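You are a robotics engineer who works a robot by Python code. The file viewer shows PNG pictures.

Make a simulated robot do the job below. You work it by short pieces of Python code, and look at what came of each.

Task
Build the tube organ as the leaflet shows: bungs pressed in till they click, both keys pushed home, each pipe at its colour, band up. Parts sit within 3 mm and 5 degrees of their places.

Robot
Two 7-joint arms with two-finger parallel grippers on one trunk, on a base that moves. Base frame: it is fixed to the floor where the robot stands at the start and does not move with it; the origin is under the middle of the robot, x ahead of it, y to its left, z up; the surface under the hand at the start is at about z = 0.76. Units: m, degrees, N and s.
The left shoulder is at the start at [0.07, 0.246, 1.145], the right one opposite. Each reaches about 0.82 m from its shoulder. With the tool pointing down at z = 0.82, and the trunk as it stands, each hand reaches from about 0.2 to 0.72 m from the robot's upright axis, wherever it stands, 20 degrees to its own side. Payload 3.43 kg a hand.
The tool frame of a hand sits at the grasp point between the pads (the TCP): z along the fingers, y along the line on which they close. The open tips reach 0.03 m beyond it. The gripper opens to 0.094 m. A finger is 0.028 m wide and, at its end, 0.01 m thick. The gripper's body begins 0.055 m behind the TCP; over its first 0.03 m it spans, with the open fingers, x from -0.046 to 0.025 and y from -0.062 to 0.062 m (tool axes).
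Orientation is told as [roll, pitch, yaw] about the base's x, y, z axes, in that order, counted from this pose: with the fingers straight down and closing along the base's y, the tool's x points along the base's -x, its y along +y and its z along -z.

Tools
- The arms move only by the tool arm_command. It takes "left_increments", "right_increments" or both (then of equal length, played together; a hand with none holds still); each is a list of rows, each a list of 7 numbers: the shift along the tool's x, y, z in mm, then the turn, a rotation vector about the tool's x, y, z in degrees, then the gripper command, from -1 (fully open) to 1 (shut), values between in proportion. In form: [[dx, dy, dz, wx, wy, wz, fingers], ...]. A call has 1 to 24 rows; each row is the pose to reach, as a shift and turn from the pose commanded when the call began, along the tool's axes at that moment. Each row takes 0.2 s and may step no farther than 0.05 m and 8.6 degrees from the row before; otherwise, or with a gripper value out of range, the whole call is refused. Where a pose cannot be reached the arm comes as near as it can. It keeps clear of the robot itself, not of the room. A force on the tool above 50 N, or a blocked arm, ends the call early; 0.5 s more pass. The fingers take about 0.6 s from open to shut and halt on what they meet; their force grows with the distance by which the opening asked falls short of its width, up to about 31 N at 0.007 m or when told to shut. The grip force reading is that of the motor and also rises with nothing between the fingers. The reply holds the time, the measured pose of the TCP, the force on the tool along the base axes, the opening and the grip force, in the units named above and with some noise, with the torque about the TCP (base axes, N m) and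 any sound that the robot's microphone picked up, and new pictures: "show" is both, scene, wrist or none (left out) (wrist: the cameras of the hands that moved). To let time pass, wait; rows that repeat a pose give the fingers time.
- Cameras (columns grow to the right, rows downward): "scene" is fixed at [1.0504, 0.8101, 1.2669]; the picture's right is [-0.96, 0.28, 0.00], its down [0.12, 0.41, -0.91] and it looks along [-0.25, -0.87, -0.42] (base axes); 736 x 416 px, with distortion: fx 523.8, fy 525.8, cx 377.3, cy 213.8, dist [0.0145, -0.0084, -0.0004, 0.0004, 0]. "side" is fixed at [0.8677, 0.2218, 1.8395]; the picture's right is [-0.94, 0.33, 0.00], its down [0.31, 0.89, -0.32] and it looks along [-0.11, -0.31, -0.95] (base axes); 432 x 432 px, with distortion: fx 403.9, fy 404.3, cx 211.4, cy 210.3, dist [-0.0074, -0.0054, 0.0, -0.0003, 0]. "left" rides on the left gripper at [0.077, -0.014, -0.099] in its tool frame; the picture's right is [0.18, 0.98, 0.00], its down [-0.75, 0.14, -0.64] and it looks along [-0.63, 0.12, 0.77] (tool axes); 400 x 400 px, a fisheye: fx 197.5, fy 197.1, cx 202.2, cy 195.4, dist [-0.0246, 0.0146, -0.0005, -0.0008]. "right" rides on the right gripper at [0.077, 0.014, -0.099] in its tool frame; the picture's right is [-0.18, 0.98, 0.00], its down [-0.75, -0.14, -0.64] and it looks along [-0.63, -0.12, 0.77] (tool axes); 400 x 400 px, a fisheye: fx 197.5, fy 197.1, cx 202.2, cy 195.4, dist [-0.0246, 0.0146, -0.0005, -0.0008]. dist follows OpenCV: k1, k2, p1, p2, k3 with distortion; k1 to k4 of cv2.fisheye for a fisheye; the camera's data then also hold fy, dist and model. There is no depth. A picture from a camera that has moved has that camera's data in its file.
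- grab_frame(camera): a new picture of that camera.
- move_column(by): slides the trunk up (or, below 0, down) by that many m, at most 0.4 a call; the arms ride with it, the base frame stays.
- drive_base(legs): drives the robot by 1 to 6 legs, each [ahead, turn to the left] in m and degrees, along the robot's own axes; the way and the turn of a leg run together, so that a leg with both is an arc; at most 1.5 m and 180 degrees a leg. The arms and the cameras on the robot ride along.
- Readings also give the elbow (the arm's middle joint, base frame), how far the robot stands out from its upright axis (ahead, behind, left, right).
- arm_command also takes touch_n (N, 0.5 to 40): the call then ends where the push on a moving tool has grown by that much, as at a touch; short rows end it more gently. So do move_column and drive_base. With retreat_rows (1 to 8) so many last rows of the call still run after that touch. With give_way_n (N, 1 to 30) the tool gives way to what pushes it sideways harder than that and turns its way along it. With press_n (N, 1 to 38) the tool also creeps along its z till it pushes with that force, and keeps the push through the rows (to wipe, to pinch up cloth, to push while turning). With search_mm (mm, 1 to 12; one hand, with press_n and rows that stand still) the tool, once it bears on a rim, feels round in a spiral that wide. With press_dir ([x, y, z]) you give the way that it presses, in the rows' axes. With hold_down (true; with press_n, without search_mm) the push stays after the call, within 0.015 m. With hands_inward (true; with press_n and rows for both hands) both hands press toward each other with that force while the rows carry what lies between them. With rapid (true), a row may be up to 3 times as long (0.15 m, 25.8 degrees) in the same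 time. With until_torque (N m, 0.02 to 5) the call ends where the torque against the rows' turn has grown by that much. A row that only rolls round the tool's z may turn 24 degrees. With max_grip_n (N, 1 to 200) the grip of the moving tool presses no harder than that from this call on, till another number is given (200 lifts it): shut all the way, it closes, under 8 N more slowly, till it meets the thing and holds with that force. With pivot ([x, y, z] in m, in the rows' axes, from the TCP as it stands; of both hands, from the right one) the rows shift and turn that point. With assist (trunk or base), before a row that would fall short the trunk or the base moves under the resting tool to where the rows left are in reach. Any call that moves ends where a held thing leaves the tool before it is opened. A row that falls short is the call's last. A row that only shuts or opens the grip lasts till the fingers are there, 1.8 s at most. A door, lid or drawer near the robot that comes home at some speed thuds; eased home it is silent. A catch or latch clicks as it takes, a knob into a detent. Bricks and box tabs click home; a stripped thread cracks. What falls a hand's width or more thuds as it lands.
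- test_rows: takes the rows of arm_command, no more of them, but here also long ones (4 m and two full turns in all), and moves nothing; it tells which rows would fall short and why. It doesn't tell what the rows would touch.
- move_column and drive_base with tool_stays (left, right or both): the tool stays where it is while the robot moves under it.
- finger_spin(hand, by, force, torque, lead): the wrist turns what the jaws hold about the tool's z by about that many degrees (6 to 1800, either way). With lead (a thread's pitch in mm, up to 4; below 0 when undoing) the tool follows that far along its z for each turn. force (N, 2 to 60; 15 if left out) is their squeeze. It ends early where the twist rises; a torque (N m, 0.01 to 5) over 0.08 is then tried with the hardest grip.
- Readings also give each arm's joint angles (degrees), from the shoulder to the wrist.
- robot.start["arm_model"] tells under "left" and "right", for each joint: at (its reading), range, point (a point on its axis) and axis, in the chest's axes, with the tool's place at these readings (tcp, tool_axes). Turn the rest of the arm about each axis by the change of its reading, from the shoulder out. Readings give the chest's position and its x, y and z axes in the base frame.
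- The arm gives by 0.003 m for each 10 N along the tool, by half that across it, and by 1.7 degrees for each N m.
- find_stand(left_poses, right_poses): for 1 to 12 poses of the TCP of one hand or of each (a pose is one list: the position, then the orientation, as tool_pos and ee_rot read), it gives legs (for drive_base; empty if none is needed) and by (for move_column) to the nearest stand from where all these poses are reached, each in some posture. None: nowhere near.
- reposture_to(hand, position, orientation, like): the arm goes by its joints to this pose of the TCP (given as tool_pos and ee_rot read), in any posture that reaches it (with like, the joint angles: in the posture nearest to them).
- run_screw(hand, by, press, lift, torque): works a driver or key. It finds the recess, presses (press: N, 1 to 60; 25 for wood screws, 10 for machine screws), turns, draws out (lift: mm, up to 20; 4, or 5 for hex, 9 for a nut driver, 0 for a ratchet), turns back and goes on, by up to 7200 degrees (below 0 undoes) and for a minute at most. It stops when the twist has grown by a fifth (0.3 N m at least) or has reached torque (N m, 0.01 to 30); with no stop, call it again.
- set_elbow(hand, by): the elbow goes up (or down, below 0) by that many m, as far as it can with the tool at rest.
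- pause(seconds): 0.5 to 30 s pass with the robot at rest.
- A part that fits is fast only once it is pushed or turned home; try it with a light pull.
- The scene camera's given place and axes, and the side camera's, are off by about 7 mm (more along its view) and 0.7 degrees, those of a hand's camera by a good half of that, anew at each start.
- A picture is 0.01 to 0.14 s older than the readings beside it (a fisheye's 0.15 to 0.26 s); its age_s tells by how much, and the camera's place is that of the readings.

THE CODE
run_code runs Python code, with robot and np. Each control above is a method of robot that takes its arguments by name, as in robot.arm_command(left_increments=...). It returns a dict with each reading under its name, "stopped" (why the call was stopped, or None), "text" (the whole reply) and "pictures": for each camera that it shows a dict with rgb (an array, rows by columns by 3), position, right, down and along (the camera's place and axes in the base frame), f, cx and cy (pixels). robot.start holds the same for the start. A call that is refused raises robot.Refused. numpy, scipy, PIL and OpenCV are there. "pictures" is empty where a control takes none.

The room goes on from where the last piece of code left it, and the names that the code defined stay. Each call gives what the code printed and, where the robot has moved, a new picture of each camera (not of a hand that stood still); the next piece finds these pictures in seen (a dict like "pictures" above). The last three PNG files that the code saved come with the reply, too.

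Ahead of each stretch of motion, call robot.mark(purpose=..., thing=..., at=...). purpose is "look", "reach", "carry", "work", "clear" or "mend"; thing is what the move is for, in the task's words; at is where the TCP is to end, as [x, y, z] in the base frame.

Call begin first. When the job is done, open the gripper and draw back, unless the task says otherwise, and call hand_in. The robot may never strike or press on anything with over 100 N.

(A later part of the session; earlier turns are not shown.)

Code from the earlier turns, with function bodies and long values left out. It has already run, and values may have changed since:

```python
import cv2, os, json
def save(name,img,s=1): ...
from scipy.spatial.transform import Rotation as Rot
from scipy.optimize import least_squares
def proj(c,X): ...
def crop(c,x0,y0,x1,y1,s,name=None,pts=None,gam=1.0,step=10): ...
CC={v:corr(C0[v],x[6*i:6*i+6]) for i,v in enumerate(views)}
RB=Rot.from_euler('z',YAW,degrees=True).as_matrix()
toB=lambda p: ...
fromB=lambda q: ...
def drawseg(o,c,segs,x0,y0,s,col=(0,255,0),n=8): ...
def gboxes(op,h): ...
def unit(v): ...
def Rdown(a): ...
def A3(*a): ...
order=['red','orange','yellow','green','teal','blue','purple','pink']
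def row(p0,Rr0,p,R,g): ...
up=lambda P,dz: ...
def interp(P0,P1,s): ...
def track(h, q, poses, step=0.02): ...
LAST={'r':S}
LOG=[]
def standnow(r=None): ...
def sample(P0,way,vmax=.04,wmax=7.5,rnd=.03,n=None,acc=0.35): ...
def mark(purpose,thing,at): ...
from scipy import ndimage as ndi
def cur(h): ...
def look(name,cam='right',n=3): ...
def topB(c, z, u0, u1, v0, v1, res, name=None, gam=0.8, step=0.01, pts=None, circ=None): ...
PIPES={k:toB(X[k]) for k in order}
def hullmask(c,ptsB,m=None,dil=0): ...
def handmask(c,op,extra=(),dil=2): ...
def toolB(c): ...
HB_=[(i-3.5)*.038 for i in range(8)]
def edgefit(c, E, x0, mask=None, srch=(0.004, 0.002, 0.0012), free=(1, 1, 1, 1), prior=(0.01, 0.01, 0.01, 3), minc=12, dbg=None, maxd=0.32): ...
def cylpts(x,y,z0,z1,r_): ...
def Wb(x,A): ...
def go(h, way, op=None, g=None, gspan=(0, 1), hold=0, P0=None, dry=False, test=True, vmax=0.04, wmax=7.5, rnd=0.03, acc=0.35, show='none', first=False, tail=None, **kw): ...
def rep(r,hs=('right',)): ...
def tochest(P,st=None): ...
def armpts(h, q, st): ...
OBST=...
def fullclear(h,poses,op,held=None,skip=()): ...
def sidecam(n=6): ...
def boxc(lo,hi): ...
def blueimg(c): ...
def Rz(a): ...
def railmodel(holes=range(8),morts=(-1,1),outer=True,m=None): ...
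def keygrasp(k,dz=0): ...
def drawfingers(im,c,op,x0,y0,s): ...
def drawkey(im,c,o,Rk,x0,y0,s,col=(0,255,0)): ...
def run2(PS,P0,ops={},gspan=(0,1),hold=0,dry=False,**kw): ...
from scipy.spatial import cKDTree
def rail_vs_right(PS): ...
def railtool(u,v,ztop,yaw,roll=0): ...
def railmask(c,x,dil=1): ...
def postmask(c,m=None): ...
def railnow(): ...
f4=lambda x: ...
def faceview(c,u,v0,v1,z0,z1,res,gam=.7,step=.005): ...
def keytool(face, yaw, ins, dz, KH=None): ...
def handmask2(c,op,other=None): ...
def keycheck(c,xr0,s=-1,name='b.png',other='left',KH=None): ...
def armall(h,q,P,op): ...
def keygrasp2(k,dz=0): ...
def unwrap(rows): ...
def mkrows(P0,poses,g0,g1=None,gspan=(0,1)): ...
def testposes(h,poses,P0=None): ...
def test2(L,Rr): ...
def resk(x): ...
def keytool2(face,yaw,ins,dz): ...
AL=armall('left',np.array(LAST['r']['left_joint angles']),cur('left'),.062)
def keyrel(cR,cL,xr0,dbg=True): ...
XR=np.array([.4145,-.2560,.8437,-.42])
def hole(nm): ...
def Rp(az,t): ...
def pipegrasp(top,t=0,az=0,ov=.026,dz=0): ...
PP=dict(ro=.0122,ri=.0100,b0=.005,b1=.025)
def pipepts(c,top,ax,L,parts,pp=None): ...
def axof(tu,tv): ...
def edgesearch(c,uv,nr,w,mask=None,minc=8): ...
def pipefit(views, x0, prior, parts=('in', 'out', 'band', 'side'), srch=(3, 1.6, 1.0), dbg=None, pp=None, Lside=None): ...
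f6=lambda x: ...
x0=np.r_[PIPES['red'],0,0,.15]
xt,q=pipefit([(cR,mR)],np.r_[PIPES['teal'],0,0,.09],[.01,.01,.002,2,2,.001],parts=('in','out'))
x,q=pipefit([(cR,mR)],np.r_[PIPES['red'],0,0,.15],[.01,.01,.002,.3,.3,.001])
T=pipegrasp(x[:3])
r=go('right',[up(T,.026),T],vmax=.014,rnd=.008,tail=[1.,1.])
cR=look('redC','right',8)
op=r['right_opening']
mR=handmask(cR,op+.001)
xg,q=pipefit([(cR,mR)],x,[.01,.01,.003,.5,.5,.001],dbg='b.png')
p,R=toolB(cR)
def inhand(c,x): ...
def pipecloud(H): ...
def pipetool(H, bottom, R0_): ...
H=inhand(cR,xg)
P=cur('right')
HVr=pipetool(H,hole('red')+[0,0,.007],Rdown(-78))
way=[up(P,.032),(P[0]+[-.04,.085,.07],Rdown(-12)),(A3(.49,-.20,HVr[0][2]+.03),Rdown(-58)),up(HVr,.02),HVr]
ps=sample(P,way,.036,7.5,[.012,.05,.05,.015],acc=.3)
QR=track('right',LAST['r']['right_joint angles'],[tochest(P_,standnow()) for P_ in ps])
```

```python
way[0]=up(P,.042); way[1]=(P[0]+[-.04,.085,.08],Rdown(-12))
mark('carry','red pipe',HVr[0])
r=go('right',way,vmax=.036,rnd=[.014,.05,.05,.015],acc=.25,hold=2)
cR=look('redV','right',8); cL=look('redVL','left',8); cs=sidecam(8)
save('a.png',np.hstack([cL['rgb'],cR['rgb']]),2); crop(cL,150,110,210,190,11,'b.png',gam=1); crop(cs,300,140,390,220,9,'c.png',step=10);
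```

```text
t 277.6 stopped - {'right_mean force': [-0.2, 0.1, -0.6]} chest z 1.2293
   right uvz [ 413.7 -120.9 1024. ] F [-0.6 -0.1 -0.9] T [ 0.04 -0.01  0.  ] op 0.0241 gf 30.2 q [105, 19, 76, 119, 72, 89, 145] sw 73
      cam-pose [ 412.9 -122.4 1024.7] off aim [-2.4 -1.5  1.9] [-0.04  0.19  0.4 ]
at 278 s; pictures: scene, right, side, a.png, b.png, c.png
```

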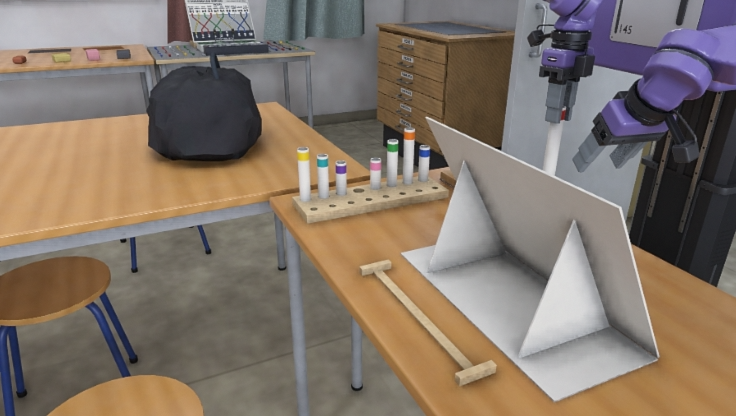

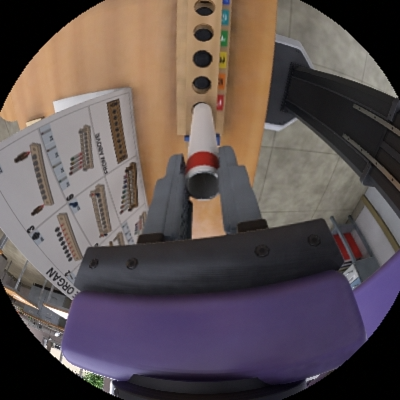

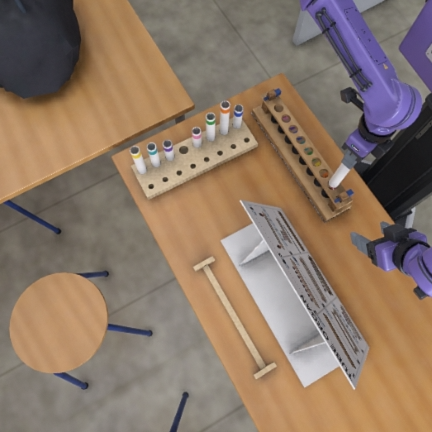

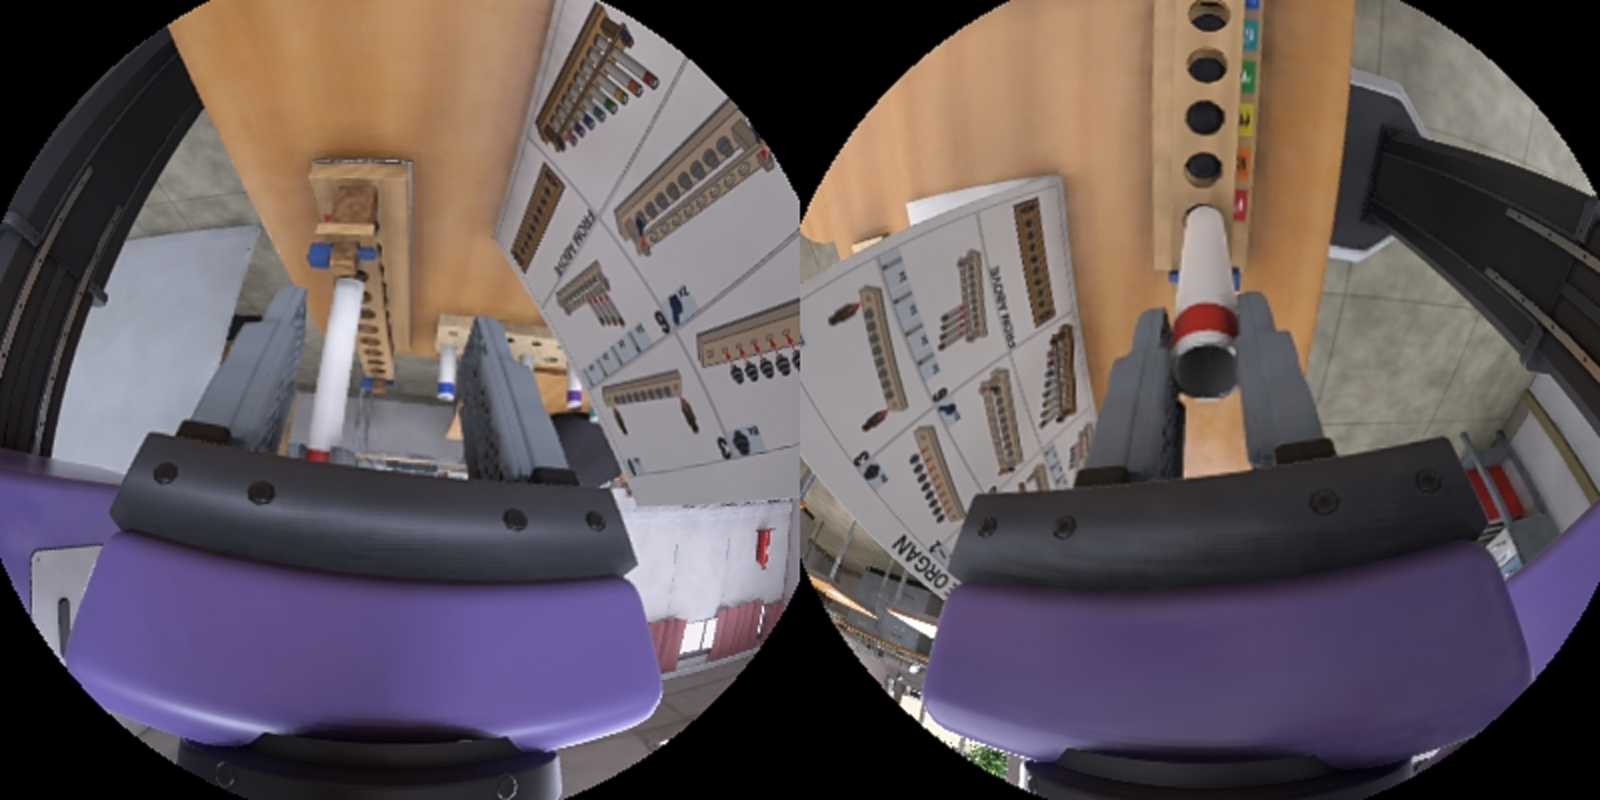

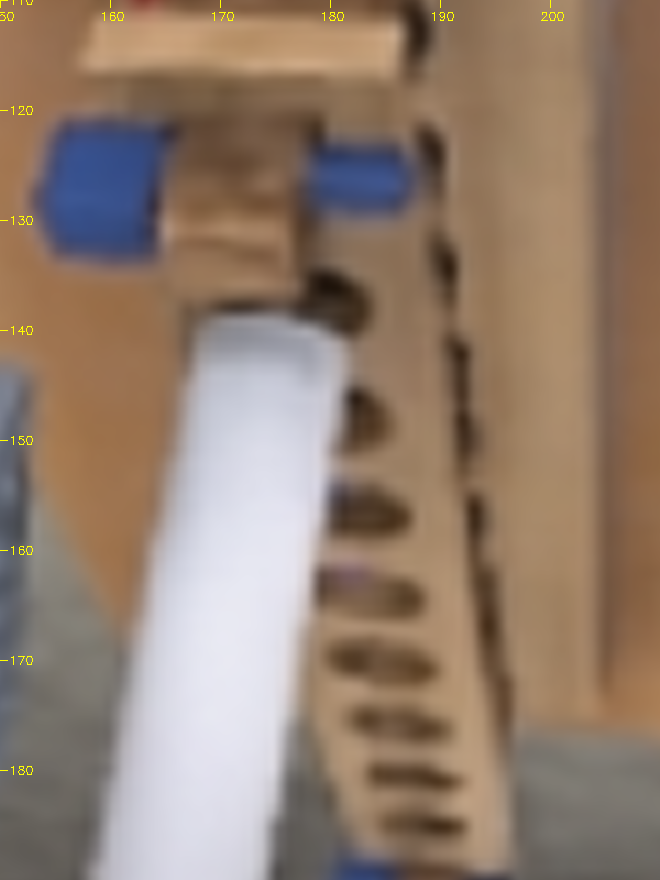

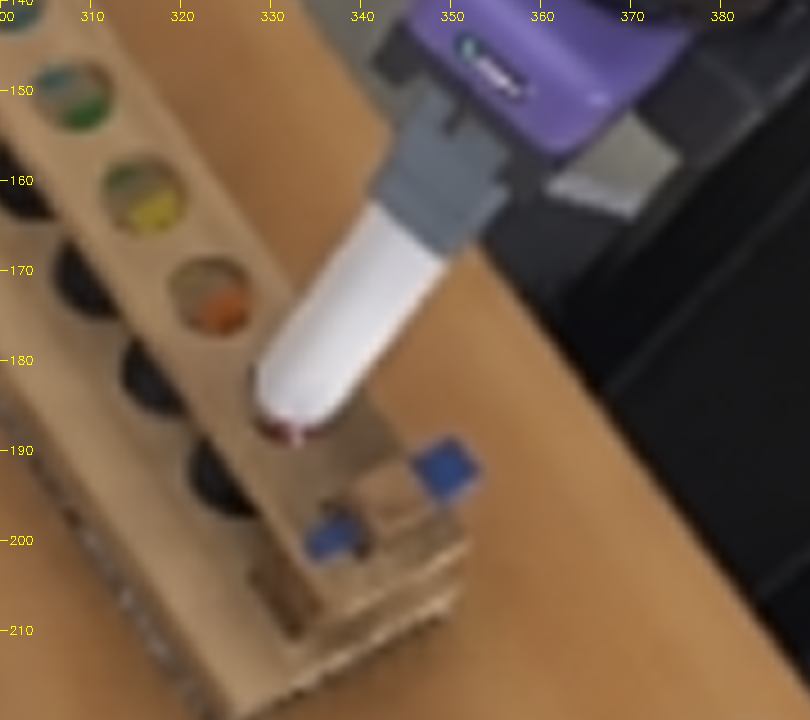

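```python
PLACED={}
def cylmask(c,bot,top,m,r_=.0125):
    ax=unit(np.asarray(top)-bot); a=unit(np.cross(ax,[0,1,0])); b=np.cross(ax,a); an=np.linspace(0,2*np.pi,20); rg=r_*(np.cos(an)[:,None]*a+np.sin(an)[:,None]*b)
    S_=np.linspace(bot,top,5)
    for p,q in zip(S_,S_[1:]): m=hullmask(c,np.vstack([p+rg,q+rg]),m)
    return m
def dil(m,k): return cv2.dilate(m,np.ones((2*k+1,2*k+1),np.uint8))
def fixedmask(c,xr=None):
    xr=XR if xr is None else xr; m=np.zeros(c['rgb'].shape[:2],np.uint8)
    for sg in (-1,1):
        o=Wb(xr,np.array([0,sg*.175])); m=hullmask(c,boxc((-.0105,-.0097,0),(.0105,.0097,.021))+o,m); m=hullmask(c,boxc((-.027,-.007,0),(-.01,.007,.014))+o,m); m=hullmask(c,boxc((0,-.004,0),(.023,.004,.007))+o,m)
    for nm,zt in PLACED.items():
        h=Wb(xr,np.array([0,HB_[7-order.index(nm)]])); m=cylmask(c,h,A3(h[0],h[1],zt),m,.013)
    return m
def rhandmask(c,op):
    m=np.zeros(c['rgb'].shape[:2],np.uint8); p,R=cur('right')
    for lo,hi in gboxes(op,'right'): m=hullmask(c,boxc(lo,hi)@R.T+p,m)
    A=armpts('right',LAST['r']['right_joint angles'],standnow())
    for ii in ([0,1,2],[3,4,5],[6,7,8,9],[9,10,11]):
        Q=A[ii].reshape(-1,3)
        if ((fromB(Q)-c['position'])@c['along']).min()>.03: m=hullmask(c,Q,m)
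    return m
def shiftcam(c,x,ref):
    # move the camera so that the rail it sees (x) falls on ref
    Rr=Rz(ref[3]-x[3]); d=dict(c); M=RB@Rr@RB.T
    d['position']=fromB(ref[:3]+Rr@(toB(c['position'])-x[:3]))
    for k in ('right','down','along'): d[k]=M@c[k]
    return d
def pipecheck(nm,H,cR,cL,cs,op=.025,use=(1,1,1),Lp=.003,show=True):
    p,R=toolB(cR); top=p+R@H['top']; ax=R@H['ax']; bot=top-ax*H['L']; views=[]; h=hole(nm)
    for i,c in enumerate((cR,cL,cs)):
        if not use[i]: continue
        own=handmask(cR,op) if i==0 else dil(rhandmask(c,op),3)
        if i==1: own=np.maximum(own,handmask(cL,.062))
        fx=fixedmask(c); m=np.maximum(own,dil(cylmask(c,bot,top,fx.copy(),.014),2 if i==0 else 1))
        x,q,_=edgefit(c,railmodel(morts=[],outer=(i<2)),XR,m,srch=(.005,.003,.002 if i==0 else .003),free=(1,1,int(i==0),1),prior=(.01,.01,.002,.4),minc=5,maxd=(.34,.5,2)[i])
        print('  rail','RLS'[i],f4(x),q)
        c2=shiftcam(c,x,XR)
        if i==0: sh=XR[:3]-x[:3]; xR=x; Rr=Rz(XR[3]-x[3]); top_=XR[:3]+Rr@(top-x[:3]); ax_=Rr@ax
        occ=own.copy()
        if i>0:
            fx=fixedmask(c2) if i==1 else np.zeros_like(own); occ=np.maximum(occ,dil(fx,1))
        views.append((c2,occ))
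    x0=np.r_[top_,np.degrees(np.arctan2(ax_[0],ax_[2])),np.degrees(np.arctan2(ax_[1],ax_[2])),H['L']]
    def outp(x): return x[:3]-axof(*x[3:5])*x[5]-h
    print('  by the grip',f4(outp(x0)),'lean',x0[3:5].round(2))
    x1,q=pipefit(views[:1],x0,[.001,.001,.001,.6,.6,Lp],parts=('in','band','side','bot'),srch=(2,1.2)); print('  right cam  ',f4(outp(x1)),'lean',x1[3:5].round(2),'L',round(x1[5]*1000,1))
    x2,q=lowfit(views,x1,Lp); print('  all cams   ',f4(outp(x2)),'lean',x2[3:5].round(2),'L',round(x2[5]*1000,1),q)
    if show:
        ims=[]
        for c,m in views:
            ctr=proj(c,fromB(h+[0,0,.008])); w=.034/np.linalg.norm(toB(c['position'])-h)*c['f']; s_=230/w; a=ctr-w
            im=crop(c,a[0],a[1],a[0]+2*w,a[1]+2*w,s_,gam=1.)[:458,:458].copy(); im2=im.copy()
            uv,nr,K,P=pipepts(c,x2[:3],axof(*x2[3:5]),x2[5],('side','bot'))
            for q_ in (uv-a)*s_: cv2.circle(im2,tuple(np.round(q_).astype(int)),1,(255,0,0),-1)
            for q_ in (proj(c,fromB(Wb(XR,railmodel(morts=[],outer=False)[:,:2])))-a)*s_: cv2.circle(im2,tuple(np.round(q_).astype(int)),1,(0,255,0),-1)
            ims.append(np.vstack([im,im2]))
        save('a.png',np.hstack(ims))
    return outp(x2),x2,outp(x1)
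def lowfit(views,x0,Lp,low=.045):
    x=x0.copy(); prior=np.array([.0015,.0015,.001,.5,.5,Lp*2])
    for w in (2.2,1.4,1.):
        D_=[]
        for c,m in views:
            ax=axof(*x[3:5]); uv,nr,K,P=pipepts(c,x[:3],ax,x[5],('side','bot'))
            if not len(uv): continue
            hit,ok=edgesearch(c,uv,nr,w,m); s=(x[:3]-P)@ax; rad=P-(x[:3]-s[:,None]*ax); ok&=s>x[5]-low
            px=np.linalg.norm(toB(c['position'])-(x[:3]-ax*x[5]))/c['f']*1000
            D_.append((c,hit[ok],nr[ok],s[ok],rad[ok],K[ok],min(1,1.4/px)))
        def res(y):
            ax=axof(*y[3:5]); out=[]
            for i,(c,hit,nr,s,rad,K,wt) in enumerate(D_):
                ss=np.where(K=='bot',y[5],s); out.append(((proj(c,fromB(y[:3]-ss[:,None]*ax+rad))-hit)*nr).sum(1)/.3*wt**.5)
            return np.r_[np.concatenate(out),3*(y-x0)/prior]
        def rho(z):
            r_=np.array([np.log1p(z),1/(1+z),-1/(1+z)**2]); r_[:,-6:]=[z[-6:],np.ones(6),np.zeros(6)]; return r_
        sol=least_squares(res,x,loss=rho,x_scale=[.001]*3+[.3,.3,.001]); x=sol.x
    n=np.cumsum([0]+[len(d_[1]) for d_ in D_]); return x,[(int(b-a),round(float(np.median(abs(sol.fun[a:b])))*.3,2) if b>a else None) for a,b in zip(n,n[1:])]
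off,x2,off1=pipecheck('red',H,cR,cL,cs,Lp=.006)
```

```text
rail R [ 413.53 -255.64  841.53   -0.38] (180, 0.24)
  rail L [ 411.48 -258.49  843.7    -1.46] (105, 0.3)
  rail S [ 415.35 -254.96  843.7    -0.57] (222, 0.12)
  by the grip [-1.95 -2.02 11.02] lean [0.19 0.05]
  right cam   [-1.85 -1.77 11.78] lean [ 0.22 -0.02] L 169.9
  all cams    [-2.12 -1.    8.27] lean [ 0.24 -0.14] L 173.4 [(51, 0.18), (34, 0.8), (53, 0.08)]
at 278 s; pictures: a.png
```

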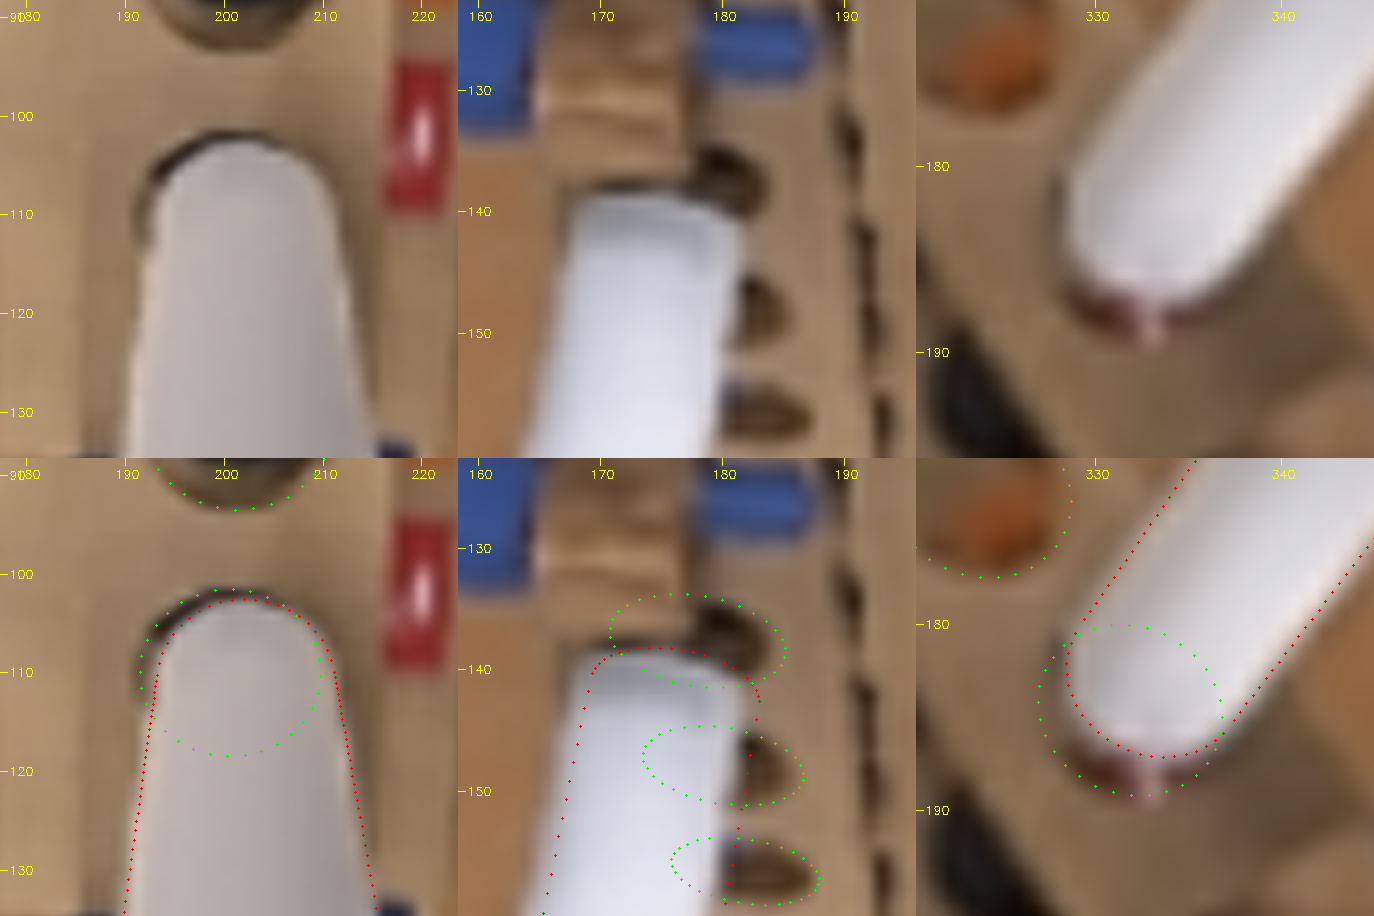

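```python
off,x2,off1=pipecheck('red',H,cR,cL,cs,Lp=.006,use=(1,0,1))
```

```text
rail R [ 413.53 -255.64  841.53   -0.38] (180, 0.24)
  rail S [ 415.35 -254.96  843.7    -0.57] (222, 0.12)
  by the grip [-1.95 -2.02 11.02] lean [0.19 0.05]
  right cam   [-1.85 -1.77 11.78] lean [ 0.22 -0.02] L 169.9
  all cams    [-1.96 -1.06  8.34] lean [ 0.24 -0.15] L 173.4 [(51, 0.19), (53, 0.07)]
at 278 s; pictures: a.png
```

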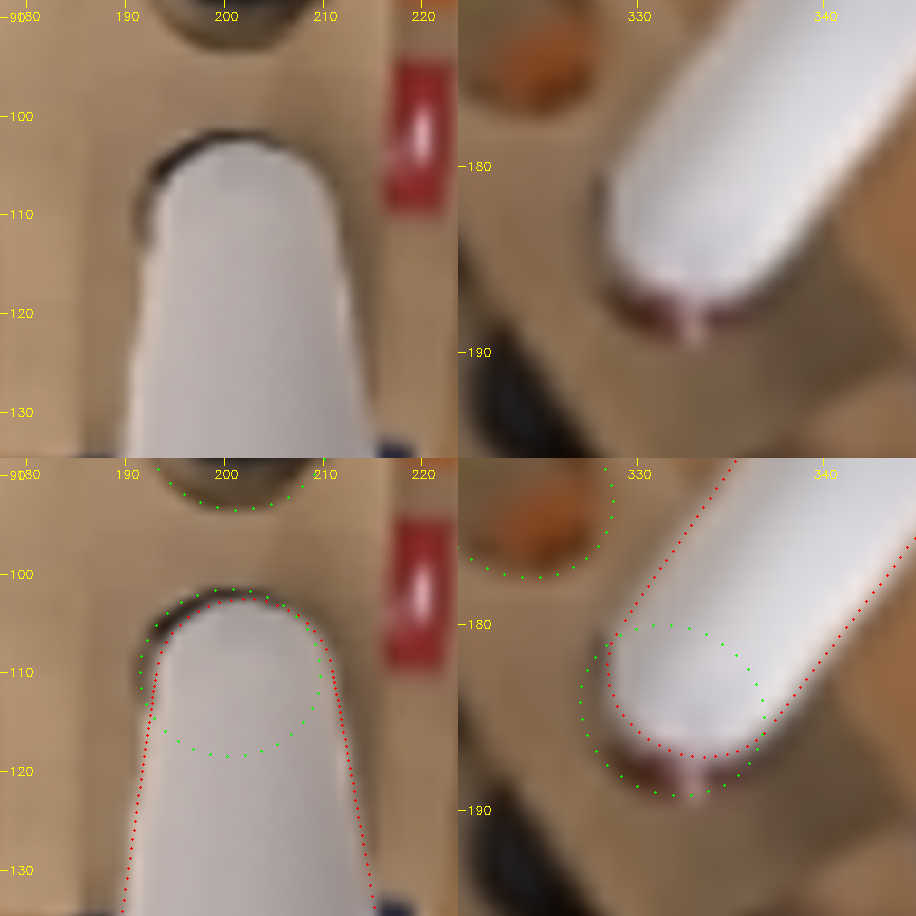

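```python
def pipedown(nm,off,touch=4,extra=.003,lean=None):
    P=cur('right'); c_=A3(-off[0],-off[1],0); gap=off[2]; tot=gap+.0517
    zs=[min(.002,max(gap-.003,0)),max(gap-.003,0)]+list(gap+np.array([-.0005,.002,.006,.011,.016,.021,.026,.031,.035,.038,.041,.044,.047,.0495,.0517]))+[tot+extra/2,tot+extra]
    mark('carry',nm+' pipe',P[0]+c_-[0,0,tot])
    rows=[row(P[0],P[1],P[0]+c_-[0,0,z],P[1],1.) for z in zs]
    r=robot.arm_command(right_increments=rows,touch_n=touch,show='none'); rep(r,('right',))
    tr=cur('right')[0]-P[0]; print('travel',f4(tr),'of',round(tot*1000,1),'| left to go',round((tot+tr[2])*1000,1)); return r
def looks(n):
    global cR,cL,cs
    cR=look(n,'right',8); cL=look(n+'L','left',8); cs=sidecam(8); CC[n+'S']=cs
r=pipedown('red',off)
r=robot.pause(seconds=.5); rep(r,('right',)); looks('redD')
save('a.png',np.hstack([cL['rgb'],cR['rgb']]),2); crop(cL,150,85,210,165,11,'b.png',gam=1); crop(cs,300,150,380,220,10,'c.png',step=10);
```

```text
t 281.0 stopped stopped in row 15 (right hand): the force on the tool changed by as much as was asked; the commanded pose now  {} chest z 1.2293
   right uvz [ 415.8 -120.1  978.6] F [-0.5  0.8  0.5] T [0.02 0.15 0.01] op 0.0241 gf 31.1 q [100, 17, 71, 117, 68, 85, 147] sw 74
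travel [  2.48   0.11 -46.54] of 60.0 | left to go 13.5
t 281.6 stopped - {'right_mean force': [-0.5, -0.0, 0.1]} chest z 1.2293
   right uvz [ 416.2 -120.4  978.9] F [-0.8 -1.4  0.1] T [-0.06  0.15 -0.02] op 0.0241 gf 30.8 q [100, 17, 71, 117, 68, 85, 147] sw 74
at 282 s; pictures: scene, right, side, a.png, b.png, c.png
```

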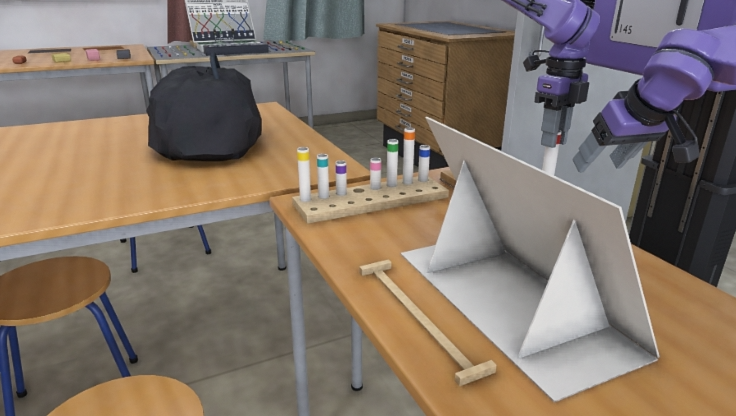

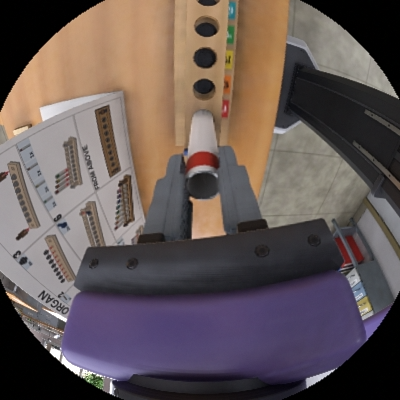

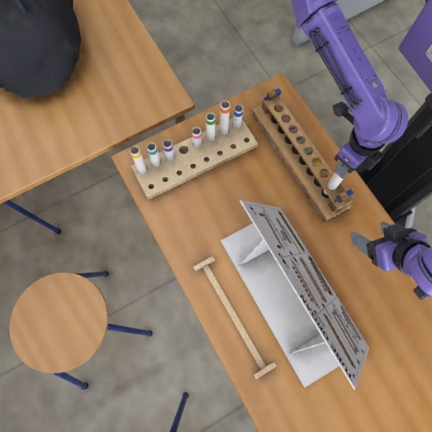

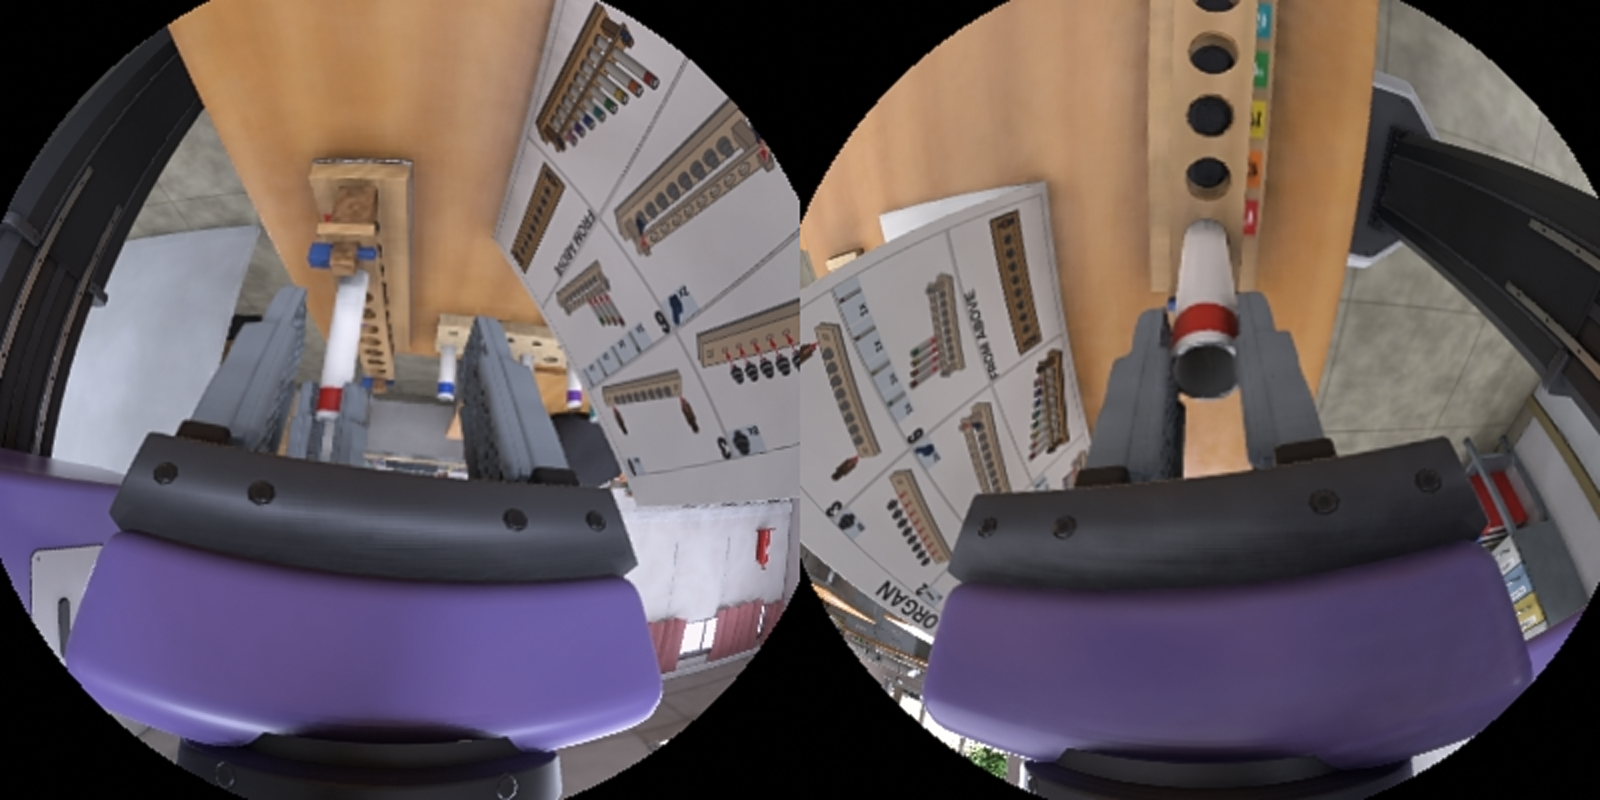

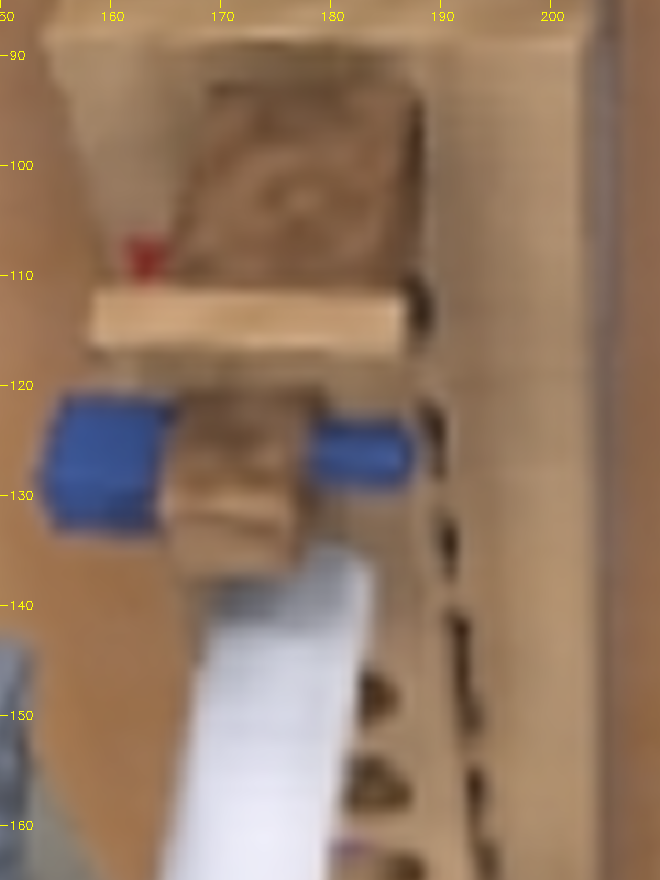

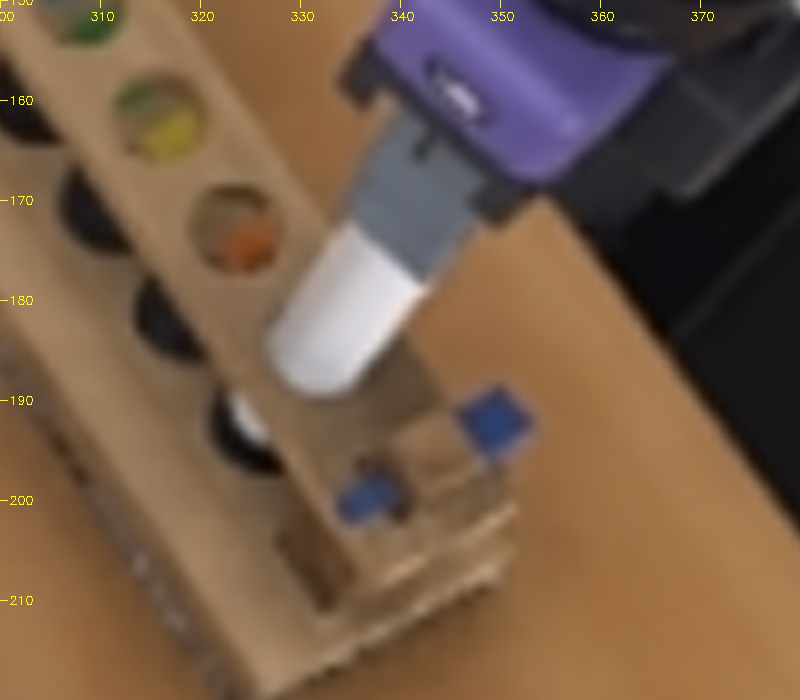

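```python
H['L']=x2[5]
def pipe_vs_base(nm,H,cR,op=.025):
    p,R=toolB(cR); top=p+R@H['top']; ax=R@H['ax']; own=handmask(cR,op); j=7-order.index(nm)
    railz=XR[2]; bot=top-ax*H['L']; m=np.maximum(own,dil(cylmask(cR,top-ax*(top[2]-railz),top,fixedmask(cR),.014),2))
    x,q,_=edgefit(cR,railmodel(morts=[]),XR,m,srch=(.005,.003,.002),free=(1,1,1,1),prior=(.01,.01,.002,.4),minc=5,maxd=.34)
    x0=np.r_[top,np.degrees(np.arctan2(ax[0],ax[2])),np.degrees(np.arctan2(ax[1],ax[2])),H['L']]
    x1,q1=pipefit([(cR,own)],x0,[.001,.001,.001,.6,.6,.0001],parts=('in','band','side'),srch=(2,1.2),Lside=top[2]-x[2]-.003)
    h=Wb(x,np.array([0,HB_[j]])); a1=axof(*x1[3:5]); atrail=x1[:3]-a1*(x1[2]-x[2])/a1[2]; b1=x1[:3]-a1*H['L']
    print('rail',f4(x),'lean',x1[3:5].round(2),'top-hole',f4(x1[:3]-h),'at rail',f4(atrail-h)[:2],'bottom',f4(b1-h))
    return x,x1
xr_,x1=pipe_vs_base('red',H,cR)
print(LOG[-2]['right_force'],LOG[-2]['right_wrist_torque'],LOG[-1]['right_mean force'])
save('a.png',np.hstack([crop(CC['redDS'],316,178,340,202,25,gam=.8,step=5),crop(CC['redVS'] if 'redVS' in CC else CC['redDS'],316,178,340,202,25,gam=.8,step=5)]))
im=crop(cs,316,178,340,202,25,gam=.8,step=5); c2=shiftcam(cs,np.array([.41535,-.25496,.8437,-.57]),XR); h=hole('red')
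for z_,r_,col in ((.804,.0124,(255,0,0)),(.792,.014,(0,255,0)),(.8437,.013,(0,255,255))):
    pp=cylpts(h[0],h[1],z_,0,r_)[:24]; drawseg(im,c2,[(fromB(a),fromB(b)) for a,b in zip(pp,pp[1:])],316,178,25,col,n=2)
save('a.png',np.hstack([crop(cs,316,178,340,202,25,gam=.8,step=5),im]))
```

```text
rail [ 413.53 -255.41  842.26   -0.68] lean [ 0.41 -0.19] top-hole [  1.57  -0.91 132.95] at rail [ 0.62 -0.46] bottom [  0.33  -0.33 -40.4 ]
[-0.6, 0.7, 0.5] [0.0, 0.15, 0.01] [-0.47, -0.08, 0.11]
at 282 s; pictures: a.png
```

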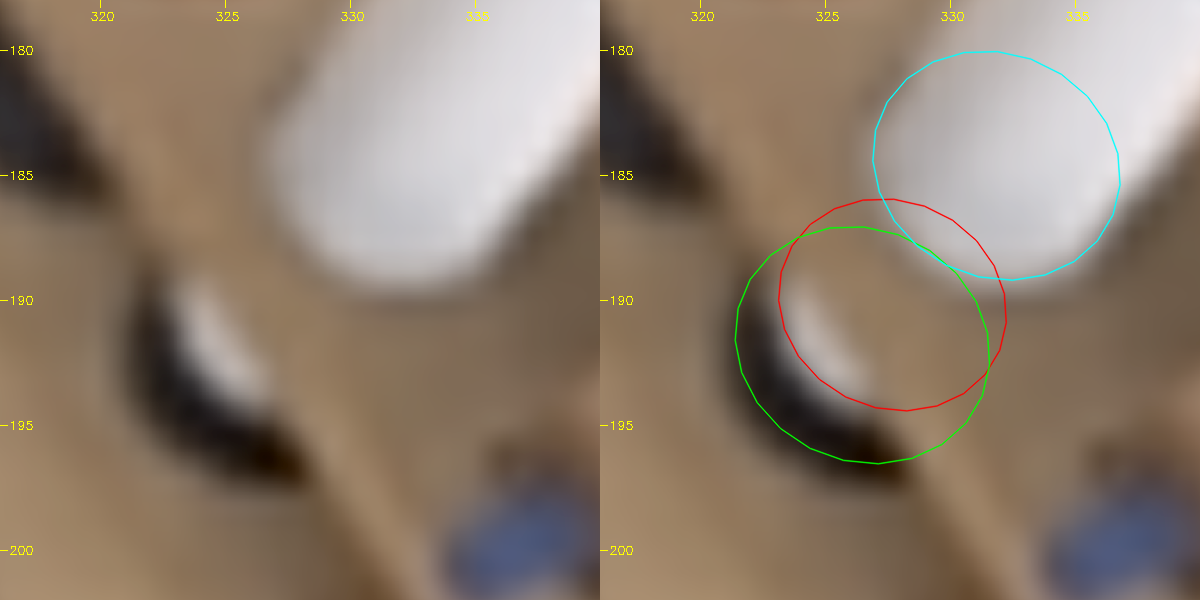

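```python
P=cur('right'); c_=A3(-.0016,.0004,0)
mark('work','red pipe',P[0]+c_-[0,0,.012])
rows=[row(P[0],P[1],P[0]+c_-[0,0,z],P[1],1.) for z in [-.0005,0,.001,.003,.005,.007,.009,.011,.0125,.014,.0155,.017,.018]]
r=robot.arm_command(right_increments=rows,touch_n=8,show='none'); rep(r,('right',)); print('travel',f4(cur('right')[0]-P[0]),r['stopped'])
r=robot.pause(seconds=.5); rep(r,('right',)); looks('redD2')
xr_,x1=pipe_vs_base('red',H,cR)
def sidezoom(nm,cs,name='a.png'):
    h=hole(nm); c2=shiftcam(cs,np.array([.41535,-.25496,.8437,-.57]),XR); a=np.round(proj(c2,fromB(h-[0,0,.03]))-12); im=crop(cs,a[0],a[1],a[0]+24,a[1]+24,25,gam=.8,step=5); im0=im.copy()
    for z_,r_,col in ((.792,.0124,(255,0,0)),(.784,.014,(0,255,0)),(.8437,.013,(0,255,255))):
        pp=cylpts(h[0],h[1],z_,0,r_)[:24]; drawseg(im,c2,[(fromB(p),fromB(q)) for p,q in zip(pp,pp[1:])],a[0],a[1],25,col,n=2)
    save(name,np.hstack([im0,im]))
sidezoom('red',cs)
```

```text
t 284.3 stopped stopped in row 11 (right hand): the force on the tool changed by as much as was asked; the commanded pose now  {} chest z 1.2291
   right uvz [ 414.4 -122.   968.2] F [-0.5 -0.1  0.9] T [-0.08  0.04  0.02] op 0.0241 gf 30.8 q [99, 17, 70, 117, 66, 84, 149] sw 74
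travel [-2.63 -0.72 -8.59] stopped in row 11 (right hand): the force on the tool changed by as much as was asked; the commanded pose now lies on the row's line, as far along as the tool got
t 284.8 stopped - {'right_mean force': [-0.7, -0.1, 0.3]} chest z 1.2293
   right uvz [ 414.5 -122.   968.2] F [-0.6 -1.1  0.5] T [-0.06  0.07 -0.01] op 0.0241 gf 31.5 q [99, 17, 70, 117, 66, 84, 149] sw 74
rail [ 413.4  -255.75  844.85   -0.49] lean [ 0.03 -0.23] top-hole [ -0.51  -1.3  121.84] at rail [-0.57 -0.81] bottom [ -0.6   -0.6  -51.52]
at 285 s; pictures: scene, right, side, a.png
```

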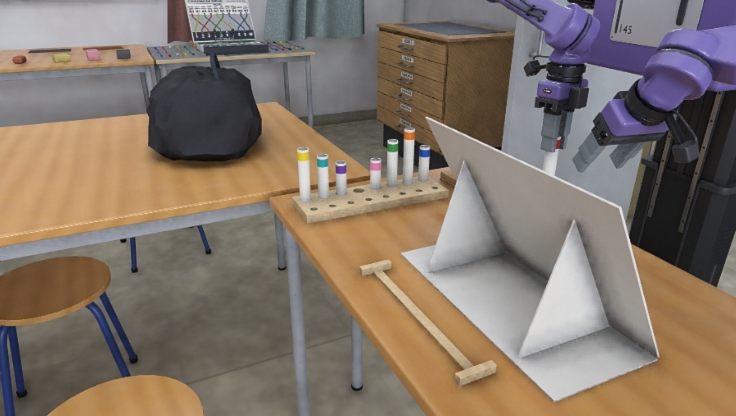

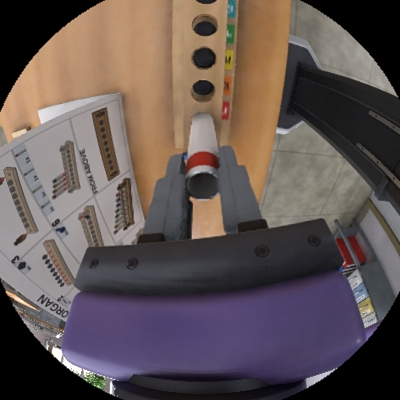

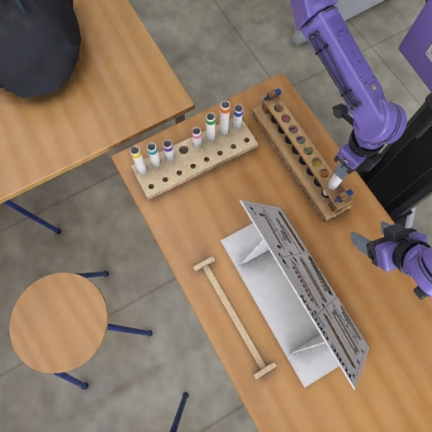

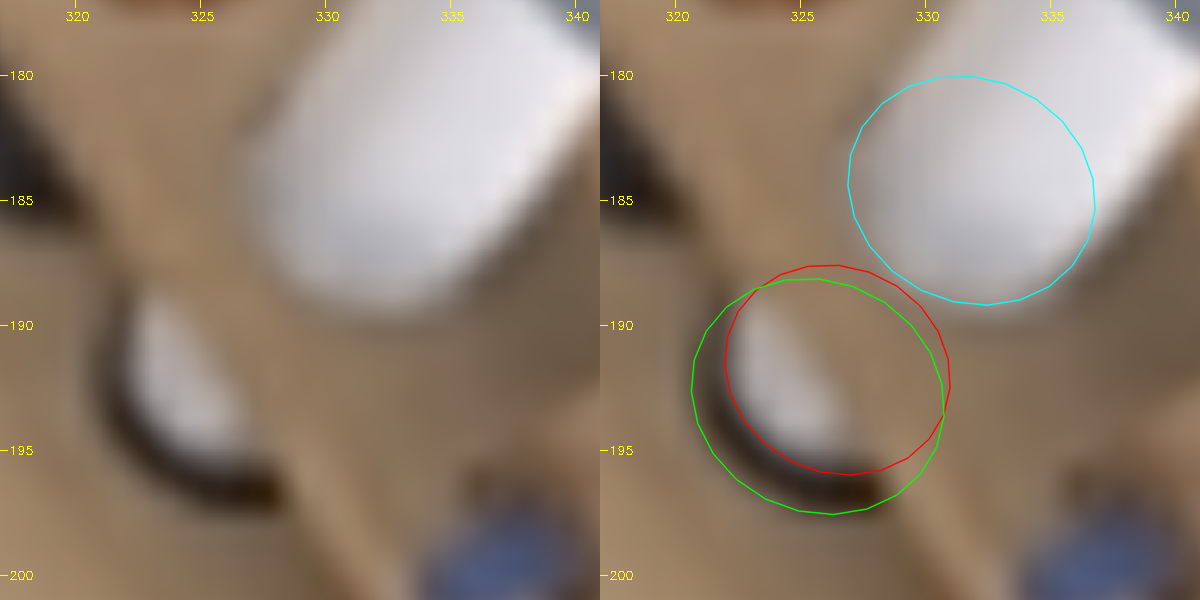

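```python
def placed(nm,ztop):
    PLACED[nm]=ztop; h=hole(nm); OBST[nm]=((h[0]-.0125,h[1]-.0125,.79),(h[0]+.0125,h[1]+.0125,ztop))
def topick(nm,t=0,az=-78,ov=.024,via=None,dry=False,op=.042):
    P=cur('right'); HVp=pipegrasp(PIPES[nm],t,az,ov,dz=ov+.012)
    p1=up(P,.042); hi=up(HVp,.018)
    mid=interp(p1,hi,.45); mid=(A3(mid[0][0]+.015,mid[0][1]+.025,max(mid[0][2],hi[0][2]+.01)),mid[1])
    way=[p1]+(via if via is not None else [mid])+[hi,HVp]; rnd=[.014]+[.06]*(len(way)-3)+[.014]
    ps=sample(P,way,.037,7.8,rnd,acc=.3); cl=fullclear('right',ps,op); print(len(ps),'rows')
    if dry: print(testposes('right',ps)); return
    mark('reach',nm+' pipe',HVp[0])
    go('right',way,first=.034,op=op,gspan=(.3,.9),rnd=rnd,vmax=.037,wmax=7.8,acc=.3,hold=min(2,23-len(ps)))
    looks(nm+'H'); m=handmask(cR,op)
    x,q=pipefit([(cR,m)],np.r_[PIPES[nm]+[0,0,.002],0,0,PIPES[nm][2]-.779],[.01,.01,.002,.3,.3,.0001],srch=(5,3,1.6,1.),dbg='b.png'); print('pipe',f6(x),{str(k):v for k,v in q.items()},'from hand',f4(x[:3]-toolB(cR)[0]))
    save('a.png',np.hstack([cL['rgb'],cR['rgb']]),2); return x
placed('red',.9635)
topick('orange',ov=.022,dry=True)
```

```text
{'arm': {}, 'hand': {'pipes': (20, 13), 'red': (5, 0)}} end q [106.  56.  57. 101.  72.  81.  92.] sw [74. 73. 72. 72. 71.] err 0.0
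14 rows
every row is in reach
at 285 s; pictures: scene, side
```

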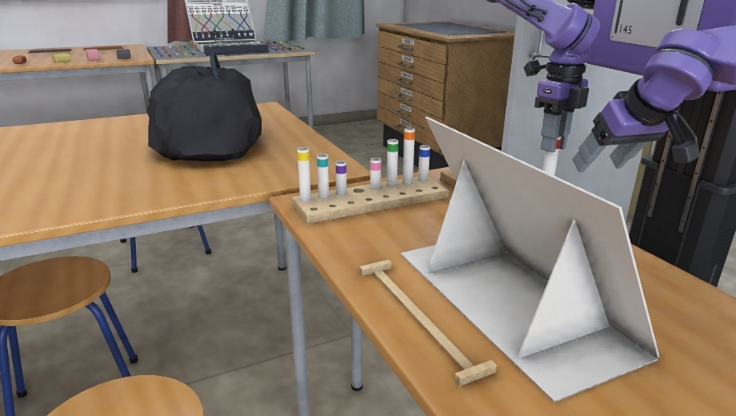

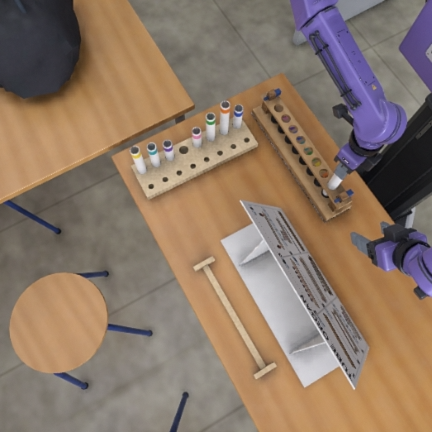

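```python
def topick(nm,t=0,az=-78,ov=.024,via=None,dry=False,op=.042,rise=.053):
    P=cur('right'); HVp=pipegrasp(PIPES[nm],t,az,ov,dz=ov+.012)
    p1=up(P,rise); hi=up(HVp,.018)
    mid=interp(p1,hi,.45); mid=(A3(mid[0][0]+.015,mid[0][1]+.025,max(mid[0][2],hi[0][2]+.01)),mid[1])
    way=[p1]+(via if via is not None else [mid])+[hi,HVp]; rnd=[.016]+[.06]*(len(way)-3)+[.014]
    ps=sample(P,way,.037,7.8,rnd,acc=.3); cl=fullclear('right',ps,op); print(len(ps),'rows')
    if dry: print(testposes('right',ps)); return
    mark('reach',nm+' pipe',HVp[0])
    go('right',way,first=.034,op=op,gspan=(.3,.9),rnd=rnd,vmax=.037,wmax=7.8,acc=.3,hold=min(2,23-len(ps)))
    looks(nm+'H'); m=handmask(cR,op)
    x,q=pipefit([(cR,m)],np.r_[PIPES[nm]+[0,0,.002],0,0,PIPES[nm][2]-.779],[.01,.01,.002,.3,.3,.0001],srch=(5,3,1.6,1.),dbg='b.png'); print('pipe',f6(x),{str(k):v for k,v in q.items()},'from hand',f4(x[:3]-toolB(cR)[0]))
    save('a.png',np.hstack([cL['rgb'],cR['rgb']]),2); return x
x=topick('orange',ov=.022)
```

```text
{'arm': {}, 'hand': {'pipes': (20, 13), 'red': (5, 0)}} end q [106.  56.  57. 101.  72.  82.  92.] sw [74. 73. 72. 72. 71.] err 0.0
14 rows
t 288.5 stopped - {'right_mean force': [0.3, 0.4, -0.4]} chest z 1.2293
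   right uvz [ 568.7 -430.2  955.7] F [-0.   0.3 -0.4] T [ 0.01 -0.03 -0.01] op 0.0418 gf 0.1 q [105, 55, 57, 100, 73, 82, 92] sw 71
      cam-pose [ 567.7 -431.4  956.3] off aim [3.2 3.3 0.3] [0.01 0.19 0.1 ]
pipe [ 563.71 -433.54  913.32   -0.13    0.02  132.99] {'in': (35, 0.37), 'out': (16, 0.06), 'b0': (13, 0.19), 'b1': (13, 0.18), 'side': (78, 0.22)} from hand [ -4.    -2.18 -43.01]
at 289 s; pictures: scene, right, side, b.png, a.png
```

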